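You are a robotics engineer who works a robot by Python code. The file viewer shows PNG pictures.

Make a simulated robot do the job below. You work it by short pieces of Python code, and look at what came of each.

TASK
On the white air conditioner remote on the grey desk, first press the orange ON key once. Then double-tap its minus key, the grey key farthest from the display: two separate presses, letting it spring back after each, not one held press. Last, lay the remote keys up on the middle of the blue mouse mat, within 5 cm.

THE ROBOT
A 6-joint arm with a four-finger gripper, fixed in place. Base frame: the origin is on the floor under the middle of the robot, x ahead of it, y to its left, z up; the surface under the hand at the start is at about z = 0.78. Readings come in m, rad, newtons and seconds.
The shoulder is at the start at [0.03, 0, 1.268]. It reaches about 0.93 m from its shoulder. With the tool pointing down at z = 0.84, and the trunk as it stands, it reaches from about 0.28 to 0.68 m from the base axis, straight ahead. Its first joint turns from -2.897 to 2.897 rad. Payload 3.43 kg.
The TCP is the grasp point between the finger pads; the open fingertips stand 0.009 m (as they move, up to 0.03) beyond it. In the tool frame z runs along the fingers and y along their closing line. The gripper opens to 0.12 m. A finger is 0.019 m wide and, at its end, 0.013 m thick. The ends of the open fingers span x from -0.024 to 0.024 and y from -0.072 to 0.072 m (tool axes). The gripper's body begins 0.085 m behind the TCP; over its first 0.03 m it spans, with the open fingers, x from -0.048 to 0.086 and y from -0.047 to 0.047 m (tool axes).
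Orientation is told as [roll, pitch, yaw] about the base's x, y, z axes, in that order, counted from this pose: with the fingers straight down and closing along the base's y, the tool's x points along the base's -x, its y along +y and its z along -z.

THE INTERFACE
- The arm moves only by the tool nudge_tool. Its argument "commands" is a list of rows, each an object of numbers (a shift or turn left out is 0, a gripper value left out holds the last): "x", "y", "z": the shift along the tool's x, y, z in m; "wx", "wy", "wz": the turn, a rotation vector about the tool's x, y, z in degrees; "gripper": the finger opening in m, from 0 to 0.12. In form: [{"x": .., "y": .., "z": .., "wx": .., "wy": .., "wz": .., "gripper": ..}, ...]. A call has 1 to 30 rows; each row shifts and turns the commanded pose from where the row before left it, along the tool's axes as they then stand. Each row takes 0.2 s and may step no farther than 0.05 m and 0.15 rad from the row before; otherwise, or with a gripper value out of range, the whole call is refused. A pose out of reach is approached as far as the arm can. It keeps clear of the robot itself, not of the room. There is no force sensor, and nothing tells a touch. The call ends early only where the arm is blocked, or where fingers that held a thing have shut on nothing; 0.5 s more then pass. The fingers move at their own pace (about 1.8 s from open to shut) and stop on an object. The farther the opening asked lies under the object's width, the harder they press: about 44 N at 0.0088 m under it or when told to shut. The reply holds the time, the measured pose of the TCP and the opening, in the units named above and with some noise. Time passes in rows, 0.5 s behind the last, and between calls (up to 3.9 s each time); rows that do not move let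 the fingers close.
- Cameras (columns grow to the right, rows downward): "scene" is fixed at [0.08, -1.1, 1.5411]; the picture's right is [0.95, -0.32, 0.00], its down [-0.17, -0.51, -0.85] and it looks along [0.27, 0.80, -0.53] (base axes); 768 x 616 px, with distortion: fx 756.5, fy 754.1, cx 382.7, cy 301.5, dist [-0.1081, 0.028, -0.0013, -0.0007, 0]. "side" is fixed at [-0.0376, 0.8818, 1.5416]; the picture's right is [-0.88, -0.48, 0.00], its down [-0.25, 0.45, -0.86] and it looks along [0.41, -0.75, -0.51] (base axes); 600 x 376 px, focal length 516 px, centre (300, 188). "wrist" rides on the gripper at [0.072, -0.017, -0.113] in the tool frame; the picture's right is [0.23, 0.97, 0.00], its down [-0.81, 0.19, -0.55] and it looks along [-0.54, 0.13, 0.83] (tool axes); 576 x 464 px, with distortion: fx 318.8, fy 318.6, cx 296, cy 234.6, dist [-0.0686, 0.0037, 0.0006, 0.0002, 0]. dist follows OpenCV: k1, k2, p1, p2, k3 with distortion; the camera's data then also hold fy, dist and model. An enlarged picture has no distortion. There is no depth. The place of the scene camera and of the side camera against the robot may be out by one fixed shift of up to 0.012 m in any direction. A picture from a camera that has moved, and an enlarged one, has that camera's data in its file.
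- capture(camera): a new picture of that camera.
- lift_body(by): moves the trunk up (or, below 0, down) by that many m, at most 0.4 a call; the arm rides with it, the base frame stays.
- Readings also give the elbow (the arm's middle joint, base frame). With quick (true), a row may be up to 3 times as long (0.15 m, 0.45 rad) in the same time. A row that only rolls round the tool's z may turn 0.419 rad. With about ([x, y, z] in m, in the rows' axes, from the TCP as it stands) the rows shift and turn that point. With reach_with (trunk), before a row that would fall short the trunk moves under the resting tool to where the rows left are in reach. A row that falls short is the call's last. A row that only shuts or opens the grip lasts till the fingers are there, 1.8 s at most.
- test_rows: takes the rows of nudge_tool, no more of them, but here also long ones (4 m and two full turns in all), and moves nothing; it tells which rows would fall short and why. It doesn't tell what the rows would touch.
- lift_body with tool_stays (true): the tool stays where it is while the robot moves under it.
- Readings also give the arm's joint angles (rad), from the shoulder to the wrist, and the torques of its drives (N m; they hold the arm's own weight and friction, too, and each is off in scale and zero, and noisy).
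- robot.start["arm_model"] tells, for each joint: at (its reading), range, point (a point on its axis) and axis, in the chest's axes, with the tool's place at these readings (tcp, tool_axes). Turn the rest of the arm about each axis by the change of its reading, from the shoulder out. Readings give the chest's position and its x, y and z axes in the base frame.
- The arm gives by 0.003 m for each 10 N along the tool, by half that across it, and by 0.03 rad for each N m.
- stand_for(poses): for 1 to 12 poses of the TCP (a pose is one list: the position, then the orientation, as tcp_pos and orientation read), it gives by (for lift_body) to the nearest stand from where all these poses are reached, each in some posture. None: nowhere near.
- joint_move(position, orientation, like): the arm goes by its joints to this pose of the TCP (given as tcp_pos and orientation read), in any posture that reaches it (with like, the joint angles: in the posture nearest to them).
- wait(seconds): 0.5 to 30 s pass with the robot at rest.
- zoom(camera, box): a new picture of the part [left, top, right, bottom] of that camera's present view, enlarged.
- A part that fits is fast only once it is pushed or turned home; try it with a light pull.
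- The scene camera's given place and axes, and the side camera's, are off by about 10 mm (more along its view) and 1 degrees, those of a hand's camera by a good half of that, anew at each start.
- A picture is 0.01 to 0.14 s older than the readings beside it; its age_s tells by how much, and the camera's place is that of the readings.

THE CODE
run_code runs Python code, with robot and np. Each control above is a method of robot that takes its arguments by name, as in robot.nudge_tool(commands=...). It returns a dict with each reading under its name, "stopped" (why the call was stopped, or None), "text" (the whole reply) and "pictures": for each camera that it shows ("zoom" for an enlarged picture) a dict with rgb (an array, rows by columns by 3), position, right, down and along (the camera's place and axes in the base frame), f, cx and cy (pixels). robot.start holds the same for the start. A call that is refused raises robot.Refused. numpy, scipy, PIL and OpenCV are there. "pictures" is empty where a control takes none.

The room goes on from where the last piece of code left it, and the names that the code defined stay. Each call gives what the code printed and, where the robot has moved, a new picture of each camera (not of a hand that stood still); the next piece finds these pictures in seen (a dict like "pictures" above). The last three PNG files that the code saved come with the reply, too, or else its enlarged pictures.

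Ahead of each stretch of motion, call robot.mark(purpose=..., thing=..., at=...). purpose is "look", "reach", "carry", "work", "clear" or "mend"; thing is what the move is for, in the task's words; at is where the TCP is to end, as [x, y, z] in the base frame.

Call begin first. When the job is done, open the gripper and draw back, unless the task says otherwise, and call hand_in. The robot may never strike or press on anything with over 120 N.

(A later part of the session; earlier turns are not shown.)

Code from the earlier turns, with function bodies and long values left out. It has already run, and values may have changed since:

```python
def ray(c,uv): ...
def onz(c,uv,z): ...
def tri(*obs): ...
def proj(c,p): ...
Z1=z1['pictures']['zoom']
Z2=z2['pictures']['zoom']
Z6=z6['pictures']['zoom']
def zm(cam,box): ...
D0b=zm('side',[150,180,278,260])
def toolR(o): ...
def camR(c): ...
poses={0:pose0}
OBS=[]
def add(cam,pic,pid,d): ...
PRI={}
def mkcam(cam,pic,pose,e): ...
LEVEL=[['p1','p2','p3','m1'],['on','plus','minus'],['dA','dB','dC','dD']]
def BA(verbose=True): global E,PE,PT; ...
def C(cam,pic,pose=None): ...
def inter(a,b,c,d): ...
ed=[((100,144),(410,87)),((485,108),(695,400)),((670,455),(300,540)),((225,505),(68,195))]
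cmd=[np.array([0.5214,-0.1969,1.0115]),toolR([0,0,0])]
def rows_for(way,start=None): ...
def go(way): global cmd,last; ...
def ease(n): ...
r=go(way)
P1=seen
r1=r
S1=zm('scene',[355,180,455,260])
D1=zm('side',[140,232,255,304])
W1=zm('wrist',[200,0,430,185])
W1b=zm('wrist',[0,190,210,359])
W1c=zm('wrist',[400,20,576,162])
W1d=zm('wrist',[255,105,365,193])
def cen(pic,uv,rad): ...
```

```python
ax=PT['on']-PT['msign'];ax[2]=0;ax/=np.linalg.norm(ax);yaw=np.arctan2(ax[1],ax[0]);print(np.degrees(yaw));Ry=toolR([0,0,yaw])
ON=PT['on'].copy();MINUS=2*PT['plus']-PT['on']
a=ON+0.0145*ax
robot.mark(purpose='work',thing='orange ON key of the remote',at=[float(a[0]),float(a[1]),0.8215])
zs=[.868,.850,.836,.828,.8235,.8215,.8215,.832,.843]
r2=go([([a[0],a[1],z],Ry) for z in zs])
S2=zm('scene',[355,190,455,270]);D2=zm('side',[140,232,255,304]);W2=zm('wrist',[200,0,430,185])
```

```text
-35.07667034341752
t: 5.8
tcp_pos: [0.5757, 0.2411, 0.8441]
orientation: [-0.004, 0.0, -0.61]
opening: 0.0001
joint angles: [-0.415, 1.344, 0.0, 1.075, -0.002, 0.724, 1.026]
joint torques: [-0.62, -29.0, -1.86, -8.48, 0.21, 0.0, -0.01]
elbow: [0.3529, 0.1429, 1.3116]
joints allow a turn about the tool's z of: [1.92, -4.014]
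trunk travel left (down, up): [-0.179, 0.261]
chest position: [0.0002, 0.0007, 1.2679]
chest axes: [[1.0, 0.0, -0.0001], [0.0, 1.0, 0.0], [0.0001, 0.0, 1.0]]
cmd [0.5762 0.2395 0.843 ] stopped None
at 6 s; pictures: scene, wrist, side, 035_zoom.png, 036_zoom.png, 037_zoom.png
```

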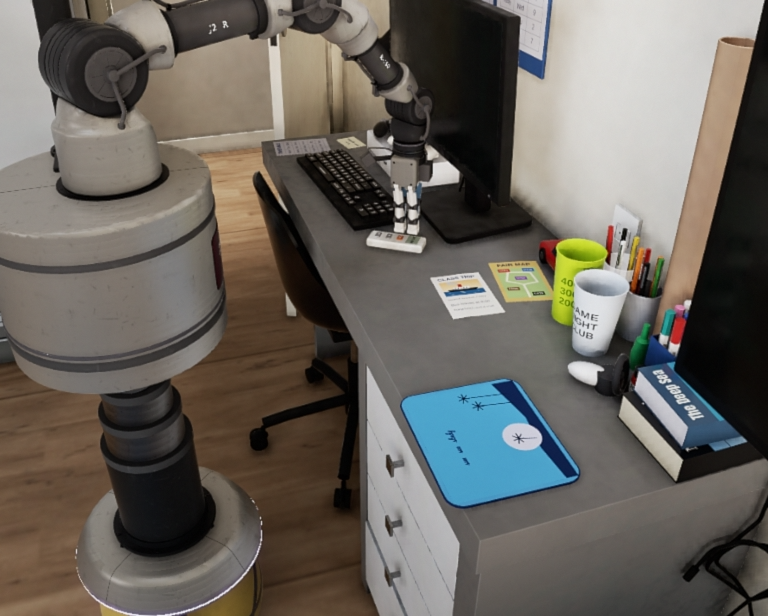

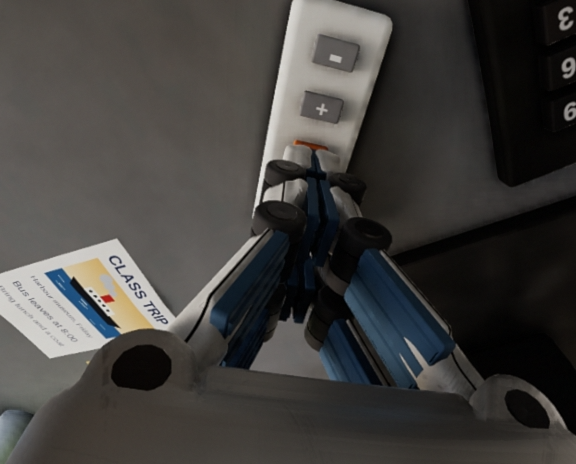

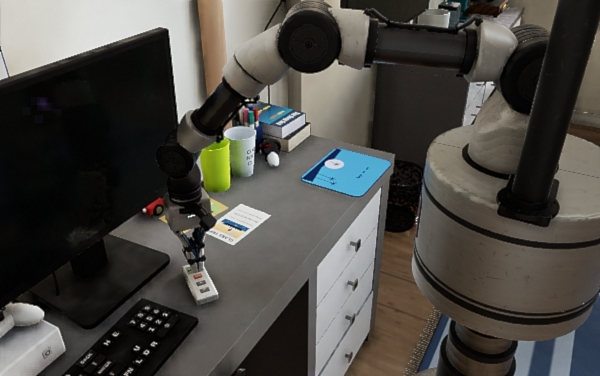

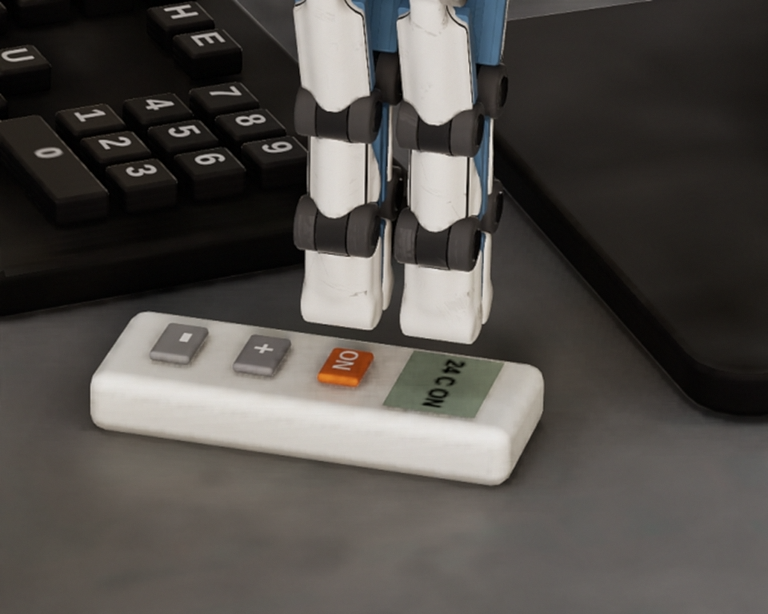

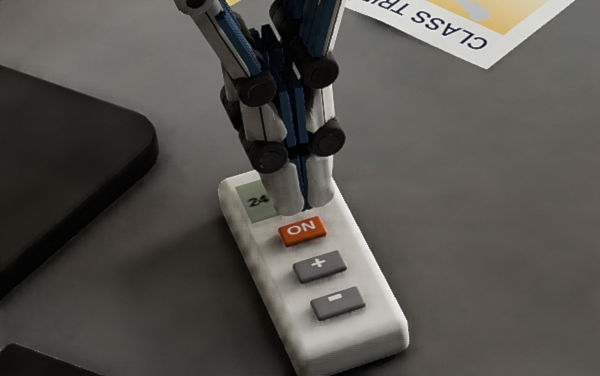

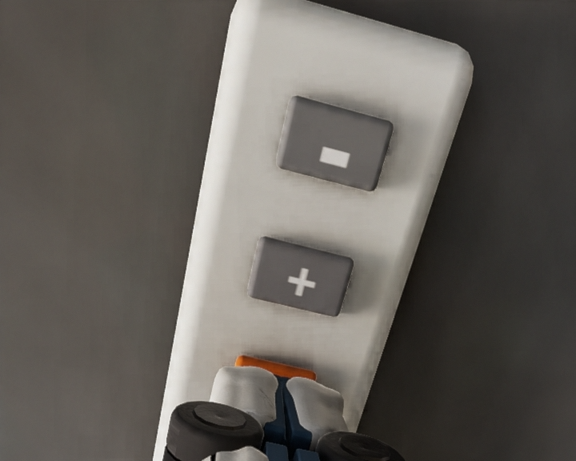

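```python
pose2=(np.array(r2['tcp_pos']),toolR(r2['orientation']))
cw=C('wrist',W2,pose2)
print(onz(cw,(301.5,282),.7998),onz(cw,(335,157.5),.7998),onz(cw,(336,142),.7998),MINUS)
print(onz(C('side',D2),(318,263.5),.7998),onz(C('side',D2),(335,297.5),.7998),onz(C('scene',S2),(264.5,349),.7998),onz(C('scene',S2),(186,338),.7998))
def sim(zs,z0,tau):
    t=np.arange(0,len(zs)*.2+.5,.005);u=np.interp(t,np.arange(len(zs)+1)*.2,[z0]+zs);z=z0;o=[]
    for v in u: z+=(v-z)*.005/tau;o.append(z)
    o=np.array(o);i=[k for k in range(1,len(o)-1) if (o[k]-o[k-1])*(o[k+1]-o[k])<0]
    return [(round(float(t[k]),2),round(float(o[k]),4)) for k in i]
tap=[.831,.822,.8205,.836,.830,.821,.8205,.834,.845]
for tau in (.07,.12,.2): print(tau,sim(zs,.88,tau),sim(tap,.841,tau))
```

```text
[0.5452 0.2639 0.7998] [0.5266 0.2771 0.7998] [0.5243 0.278  0.7998] [0.5255 0.2751 0.7998]
[0.5451 0.2627 0.7998] [0.5267 0.2753 0.7998] [0.5452 0.2619 0.7998] [0.5266 0.2749 0.7998]
0.07 [(1.4, 0.8215)] [(0.6, 0.8211), (0.88, 0.8335), (1.4, 0.8208)]
0.12 [(1.41, 0.8218)] [(0.61, 0.822), (0.93, 0.8321), (1.42, 0.8215)]
0.2 [(1.42, 0.8227)] [(0.64, 0.8239), (0.97, 0.8308), (1.43, 0.8228)]
at 6 s; pictures: none, as the robot has not moved
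```

```python
MINUS=np.array([0.5254,0.2757,0.7998]);b=MINUS-0.015*ax
robot.mark(purpose='work',thing='minus key of the remote',at=[float(b[0]),float(b[1]),0.8205])
way=[]
for s,z in zip(ease(4),(.845,.845,.843,.838)):
    p=a+(b-a)*s;way.append(([p[0],p[1],z],Ry))
way+=[([b[0],b[1],z],Ry) for z in [.829,.822,.8207,.837,.831,.821,.8205,.834,.845]]
r3=go(way)
S3=zm('scene',[345,190,445,270]);D3=zm('side',[140,240,255,312])
```

```text
t: 8.8
tcp_pos: [0.5131, 0.2846, 0.8449]
orientation: [-0.002, 0.0, -0.61]
opening: 0.0001
joint angles: [-0.534, 1.258, 0.0, 1.292, -0.002, 0.592, 1.145]
joint torques: [-0.87, -27.43, -1.44, -7.73, 0.16, 0.01, -0.03]
elbow: [0.3303, 0.1772, 1.3415]
joints allow a turn about the tool's z of: [1.745, -4.014]
trunk travel left (down, up): [-0.179, 0.261]
chest position: [0.0002, 0.0006, 1.2679]
chest axes: [[1.0, 0.0, 0.0], [0.0, 1.0, 0.0], [0.0, 0.0, 1.0]]
cmd [0.5131 0.2843 0.845 ] stopped None
at 9 s; pictures: scene, wrist, side, 040_zoom.png, 041_zoom.png
```

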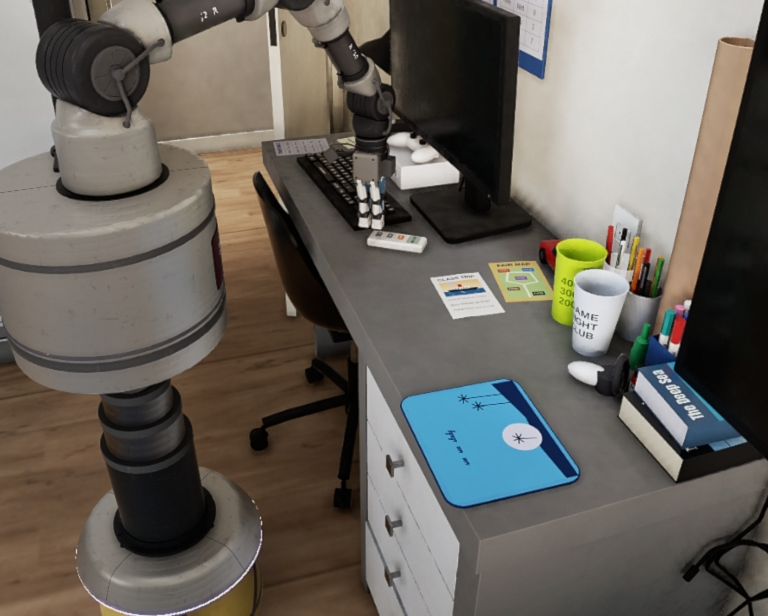

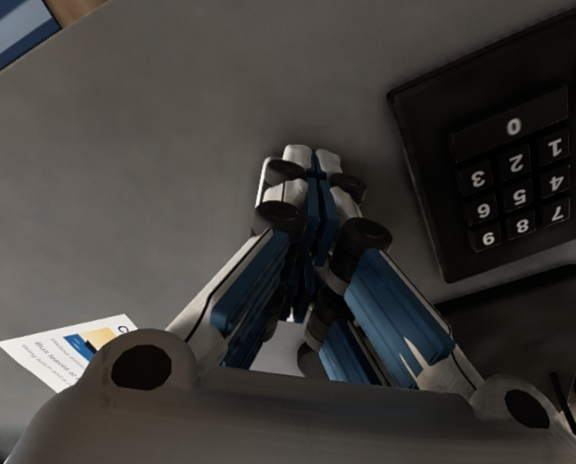

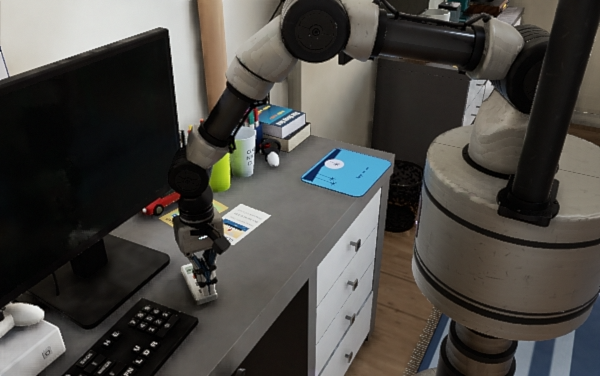

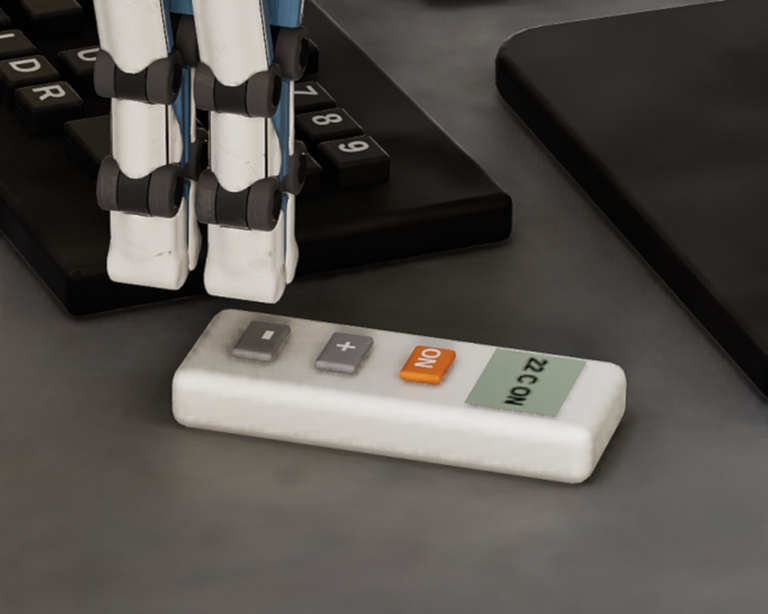

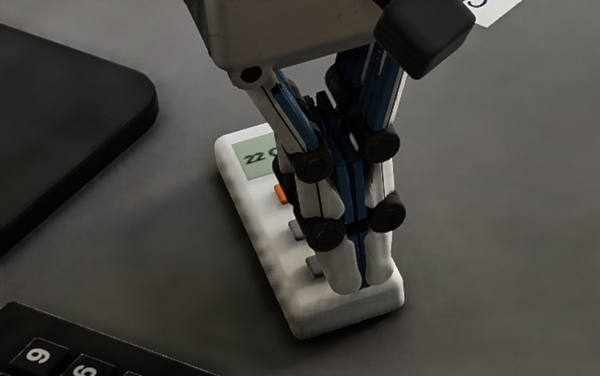

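```python
c3=C('scene',S3)
on3=onz(c3,(428,359),.7998);pl3=onz(c3,(346,346.5),.7998);mi3=onz(c3,(267.5,335),.7998);print(on3,pl3,mi3)
ax3=on3-mi3;ax3/=np.linalg.norm(ax3);print(np.degrees(np.arctan2(ax3[1],ax3[0])))
lat=np.array([-ax[1],ax[0],0]);cw1=C('wrist',W1,PE[1])
loc=lambda p:(round(float((p-PT['plus'])@ax),4),round(float((p-PT['plus'])@lat),4))
for uv in [(208,80),(180,240),(150,410),(398,140),(352,295),(320,24)]: print(uv,loc(onz(cw1,uv,.7945)))
c1=C('scene',S1)
for uv,z in [((91,470),.793),((543,460),.793),((300,537),.779),((300,408),.7965)]: print(uv,loc(onz(c1,uv,z)))
c6=C('scene',Z6);mc=np.array([onz(c6,inter(*ed[i],*ed[(i+1)%4]),0.7833) for i in range(4)]);MAT=mc.mean(0);print(mc,MAT)
```

```text
[0.566  0.2487 0.7998] [0.547  0.2627 0.7998] [0.5285 0.276  0.7998]
-36.072368201768725
(208, 80) (-0.0288, -0.0233)
(180, 240) (0.0052, -0.023)
(150, 410) (0.0506, -0.0228)
(398, 140) (-0.0278, 0.0223)
(352, 295) (0.0077, 0.0228)
(320, 24) (-0.0443, -0.0018)
(91, 470) (-0.0418, -0.0262)
(543, 460) (0.0756, 0.016)
(300, 537) (0.0168, -0.0215)
(300, 408) (0.0046, 0.0198)
[[ 0.5884 -0.238   0.7833]
 [ 0.582  -0.4741  0.7833]
 [ 0.3865 -0.4675  0.7833]
 [ 0.3903 -0.2302  0.7833]] [ 0.4868 -0.3524  0.7833]
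at 9 s; pictures: none, as the robot has not moved
```

```python
yaw3=np.radians(-35.9);Rg=toolR([0,0,yaw3]);g=pl3+0.0165*ax3+np.array([0,.0004,0]);ZG=0.812
robot.mark(purpose='reach',thing='white air conditioner remote',at=[float(g[0]),float(g[1]),ZG])
way=[]
for s,z in zip(ease(6),(.846,.847,.847,.846,.845,.842)):
    p=b+(g-b)*s;way.append(([p[0],p[1],z],toolR([0,0,yaw+(yaw3-yaw)*s]),0.07))
way+=[([g[0],g[1],z],Rg) for z in (.834,.823,.815,ZG)]
way+=[([g[0],g[1],ZG],Rg,0.039)]
r4=go(way)
S4=zm('scene',[345,190,445,270]);D4=zm('side',[140,240,255,312])
```

```text
t: 12.5
tcp_pos: [0.5614, 0.2537, 0.8117]
orientation: [-0.003, 0.0, -0.625]
opening: 0.046
joint angles: [-0.447, 1.403, 0.0, 1.059, -0.002, 0.681, 1.073]
joint torques: [-0.82, -28.51, -1.35, -8.11, 0.25, -0.09, -0.05]
elbow: [0.3467, 0.1531, 1.2909]
joints allow a turn about the tool's z of: [1.92, -4.014]
trunk travel left (down, up): [-0.179, 0.261]
chest position: [0.0001, 0.0006, 1.2679]
chest axes: [[1.0, 0.0, 0.0], [0.0, 1.0, 0.0], [0.0, 0.0, 1.0]]
cmd [0.5603 0.2534 0.812 ] stopped None
at 13 s; pictures: scene, wrist, side, 044_zoom.png, 045_zoom.png
```

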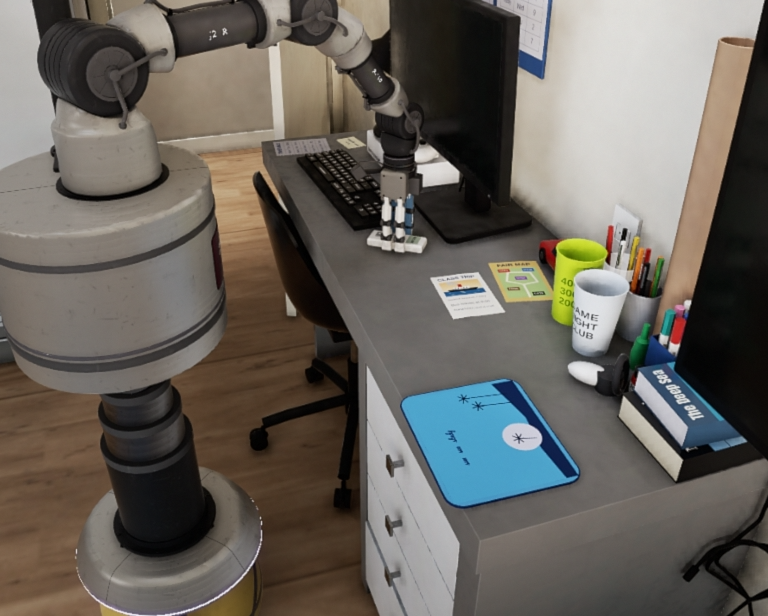

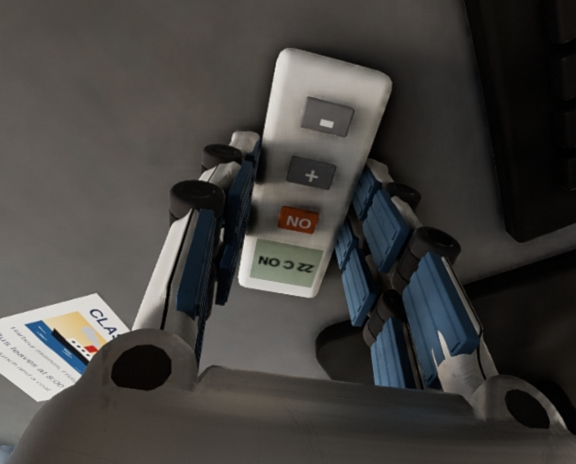

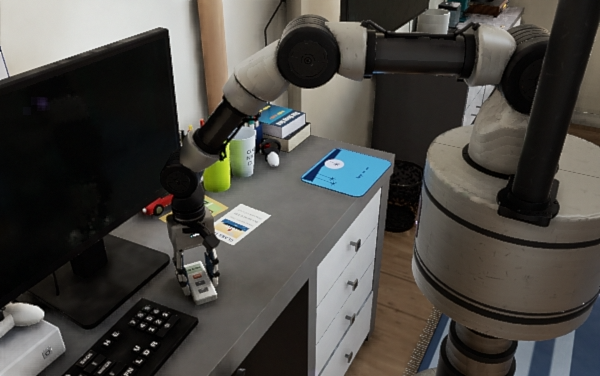

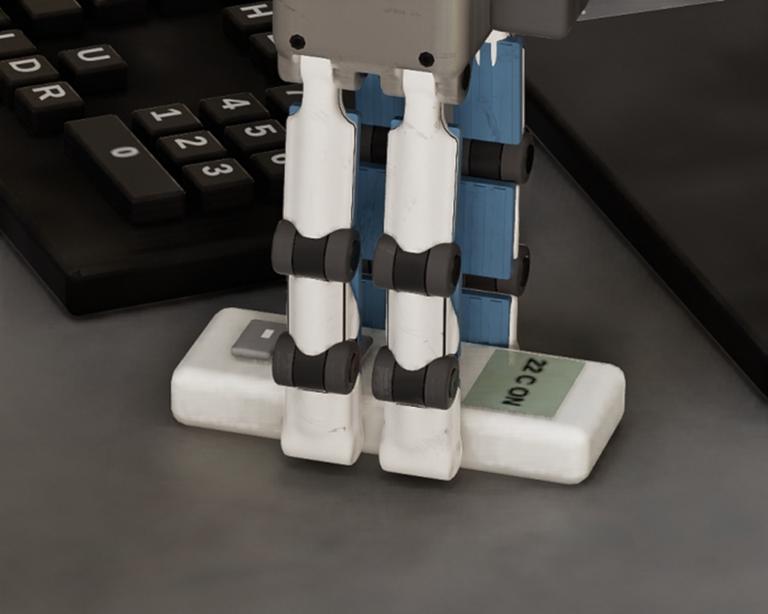

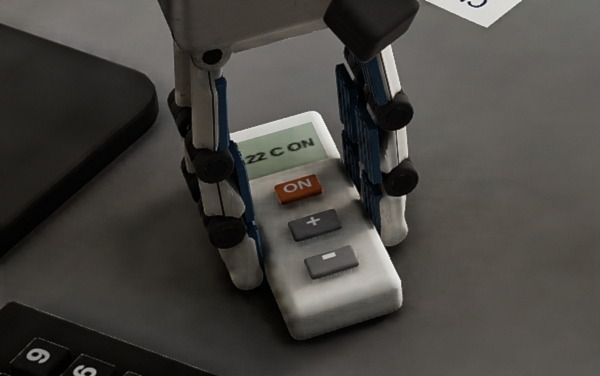

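```python
m=np.array([MAT[0],MAT[1],0.8155]);g0=cmd[0].copy()
robot.mark(purpose='carry',thing='remote to the middle of the blue mouse mat',at=[float(v) for v in m])
v=np.array([0,0,.2,.5,.8]+[1]*11+[.85,.62,.38,.16,.03,0,0,0]);s=np.cumsum(v)/v.sum()
zz=[.818,.834,.852,.865,.872]+[.875]*10+[.874,.871,.864,.853,.840,.828,.820,.8168,.8155]
way=[([*(g0+(m-g0)*si)[:2],z],Rg) for si,z in zip(s,zz)]
rows,_=rows_for(way);print(len(v),len(zz),max(np.linalg.norm([q['x'],q['y'],q['z']]) for q in rows))
t=robot.test_rows(commands=rows)['text'];print(t)
if 'every row' in t:
    r5=go(way)
    S5=zm('scene',[420,370,560,482]);D5=zm('side',[300,140,396,200])
```

```text
24 24 0.042079292343489984
every row is in reach
t: 17.7
tcp_pos: [0.4859, -0.3526, 0.8158]
orientation: [-0.003, 0.0, -0.625]
opening: 0.046
joint angles: [0.658, 1.361, 0.0, 1.15, -0.002, 0.63, -0.031]
joint torques: [-0.5, -29.35, -1.17, -7.77, 0.15, -0.14, -0.06]
elbow: [0.3099, -0.2168, 1.3044]
joints allow a turn about the tool's z of: [2.967, -2.967]
trunk travel left (down, up): [-0.179, 0.261]
chest position: [0.0001, 0.0005, 1.2679]
chest axes: [[1.0, 0.0, 0.0], [0.0, 1.0, 0.0], [0.0, 0.0, 1.0]]
cmd [ 0.4868 -0.3524  0.8155] stopped None
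at 18 s; pictures: scene, wrist, side, 049_zoom.png, 050_zoom.png
```

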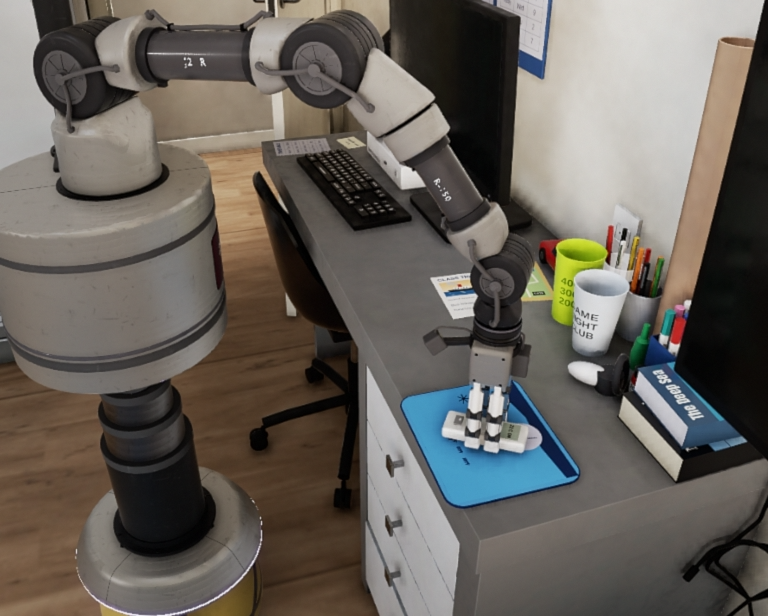

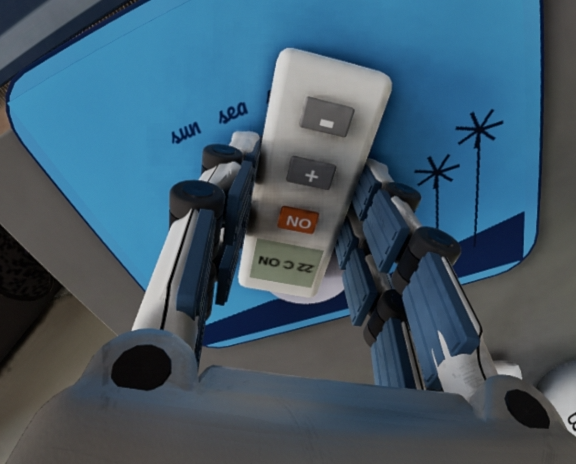

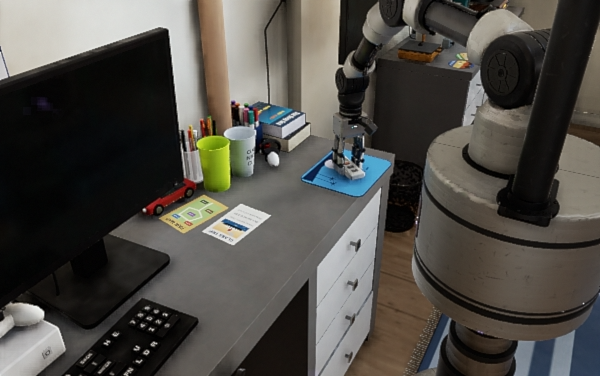

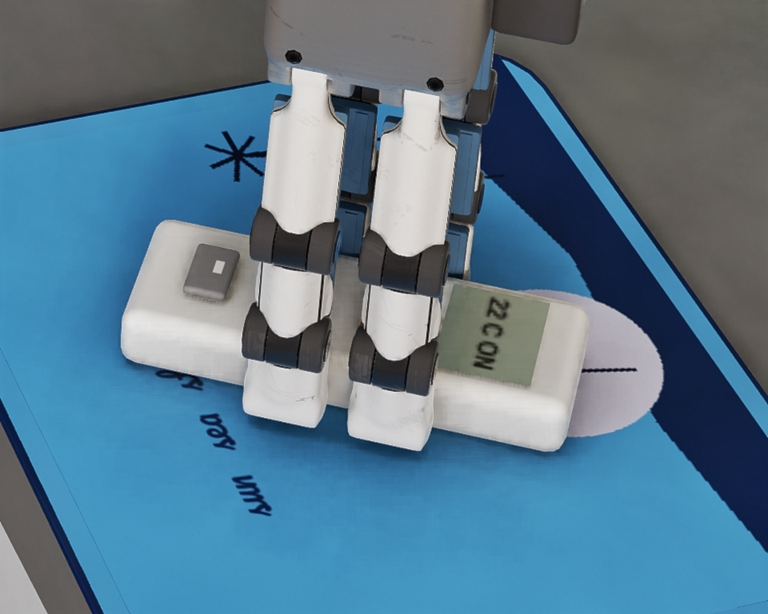

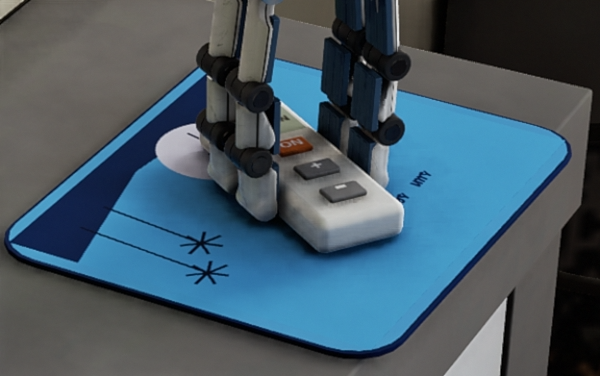

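```python
pose5=(np.array(r5['tcp_pos']),toolR(r5['orientation']));cw5=C('wrist',seen['wrist'],pose5)
print('palm',tri((cw5,(479,127.5)),(C('scene',S5),(236,156)),(C('side',D5),(208,273))))
print('minus sign',tri((cw5,(327,124)),(C('scene',S5),(218,267)),(C('side',D5),(339,186))))
pose4=(np.array(r4['tcp_pos']),toolR(r4['orientation']))
print('before: sign',tri((C('wrist',seen['wrist'],pose4),(327,124)),(C('scene',S4),(267,334)),(C('side',D4),(327.5,256))))
print('base corner before',tri((C('scene',S4),(175,424)),(C('side',D4),(401,306))),'now',tri((C('scene',S5),(124,358)),(C('side',D5),(401,234))))
```

```text
palm (array([ 0.4887, -0.2635,  0.7831]), [0.0005, 0.0002, 0.0003])
minus sign (array([ 0.454 , -0.3291,  0.8057]), [0.0002, 0.0004, 0.0004])
before: sign (array([0.5293, 0.277 , 0.7998]), [0.0006, 0.0006, 0.0001])
base corner before (array([0.5   , 0.2698, 0.7802]), [0.0005, 0.0005]) now (array([ 0.4248, -0.3347,  0.7858]), [0.0003, 0.0003])
at 18 s; pictures: none, as the robot has not moved
```

```python
robot.mark(purpose='clear',thing='remote on the blue mouse mat',at=[float(m[0]),float(m[1]),0.96])
way=[([m[0],m[1],m[2]],Rg,0.07)]+[([m[0],m[1],m[2]+(0.96-m[2])*s],Rg,0.12) for s in ease(6)]
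r6=go(way)
S6=zm('scene',[385,355,595,525]);D6=zm('side',[285,135,405,210])
```

```text
t: 19.9
tcp_pos: [0.4871, -0.3533, 0.961]
orientation: [-0.003, -0.002, -0.625]
opening: 0.1199
joint angles: [0.656, 1.033, 0.0, 1.335, -0.002, 0.77, -0.031]
joint torques: [-0.11, -27.43, -1.48, -9.03, 0.14, -0.07, -0.09]
elbow: [0.2861, -0.198, 1.4167]
joints allow a turn about the tool's z of: [2.967, -2.967]
trunk travel left (down, up): [-0.179, 0.261]
chest position: [0.0001, 0.0006, 1.2679]
chest axes: [[1.0, 0.0, 0.0], [0.0, 1.0, 0.0], [0.0, 0.0, 1.0]]
cmd [ 0.4868 -0.3524  0.96  ] stopped None
at 20 s; pictures: scene, wrist, side, 053_zoom.png, 054_zoom.png
```

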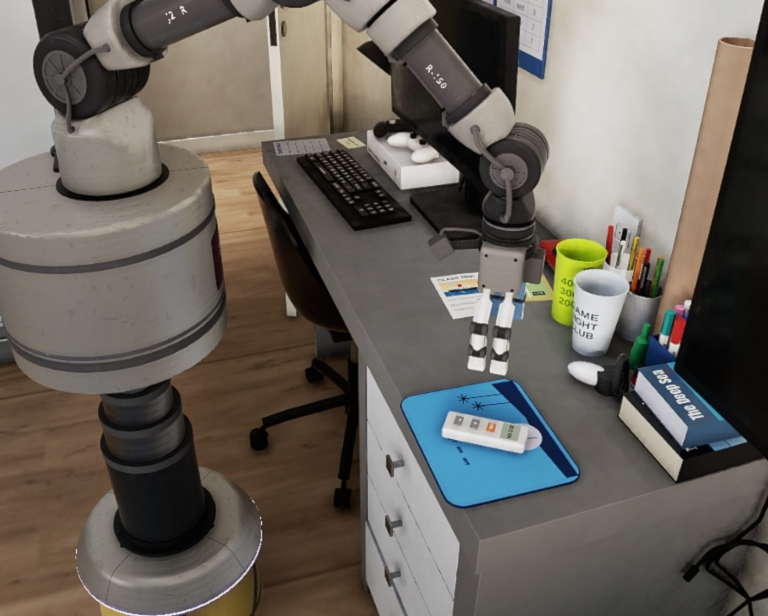

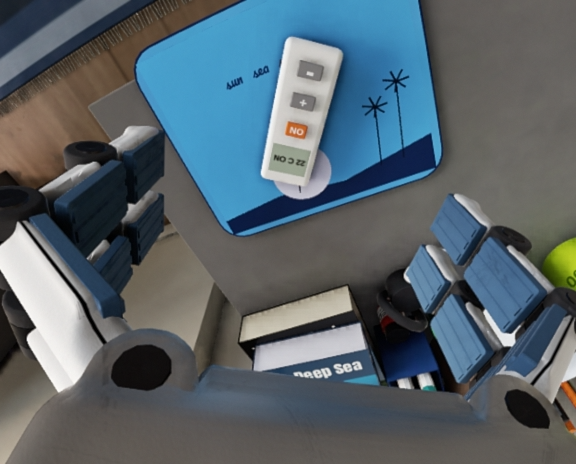

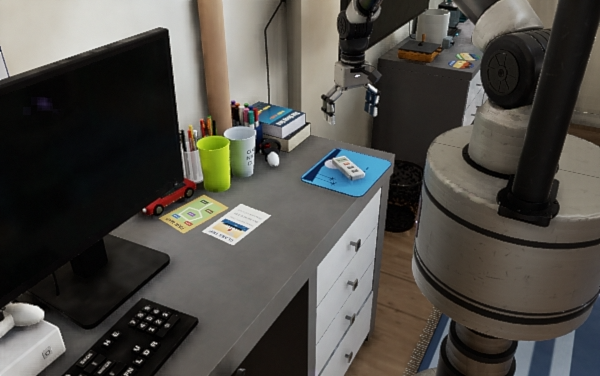

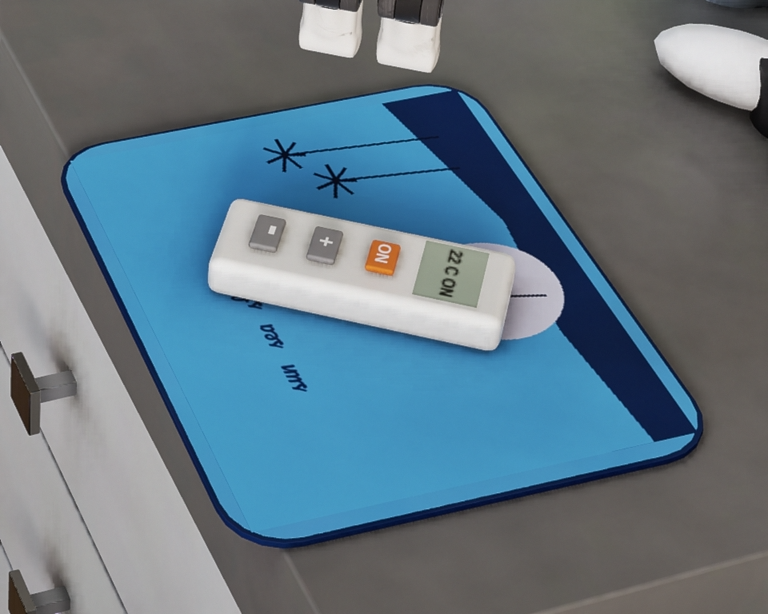

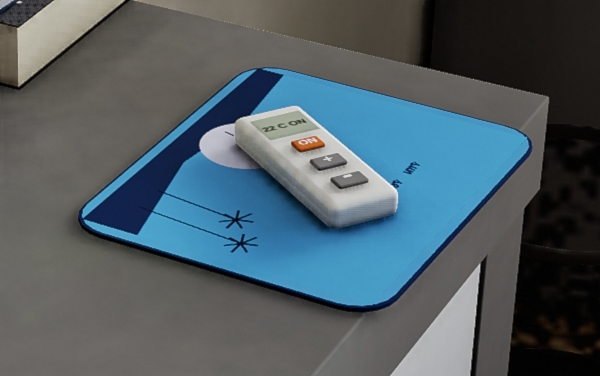

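```python
pp=tri((C('scene',S6),(326,242)),(C('side',D6),(328,159)))[0];oo=tri((C('scene',S6),(384,254)),(C('side',D6),(307,142)))[0]
c=pp+0.0165*(oo-pp)/np.linalg.norm(oo-pp);print(c,MAT,np.linalg.norm((c-MAT)[:2]))
```

```text
[ 0.4854 -0.3519  0.8041] [ 0.4868 -0.3524  0.7833] 0.0014616229301645303
at 20 s; pictures: none, as the robot has not moved
```

Request:
hand_in()

```text
Handed in.
```

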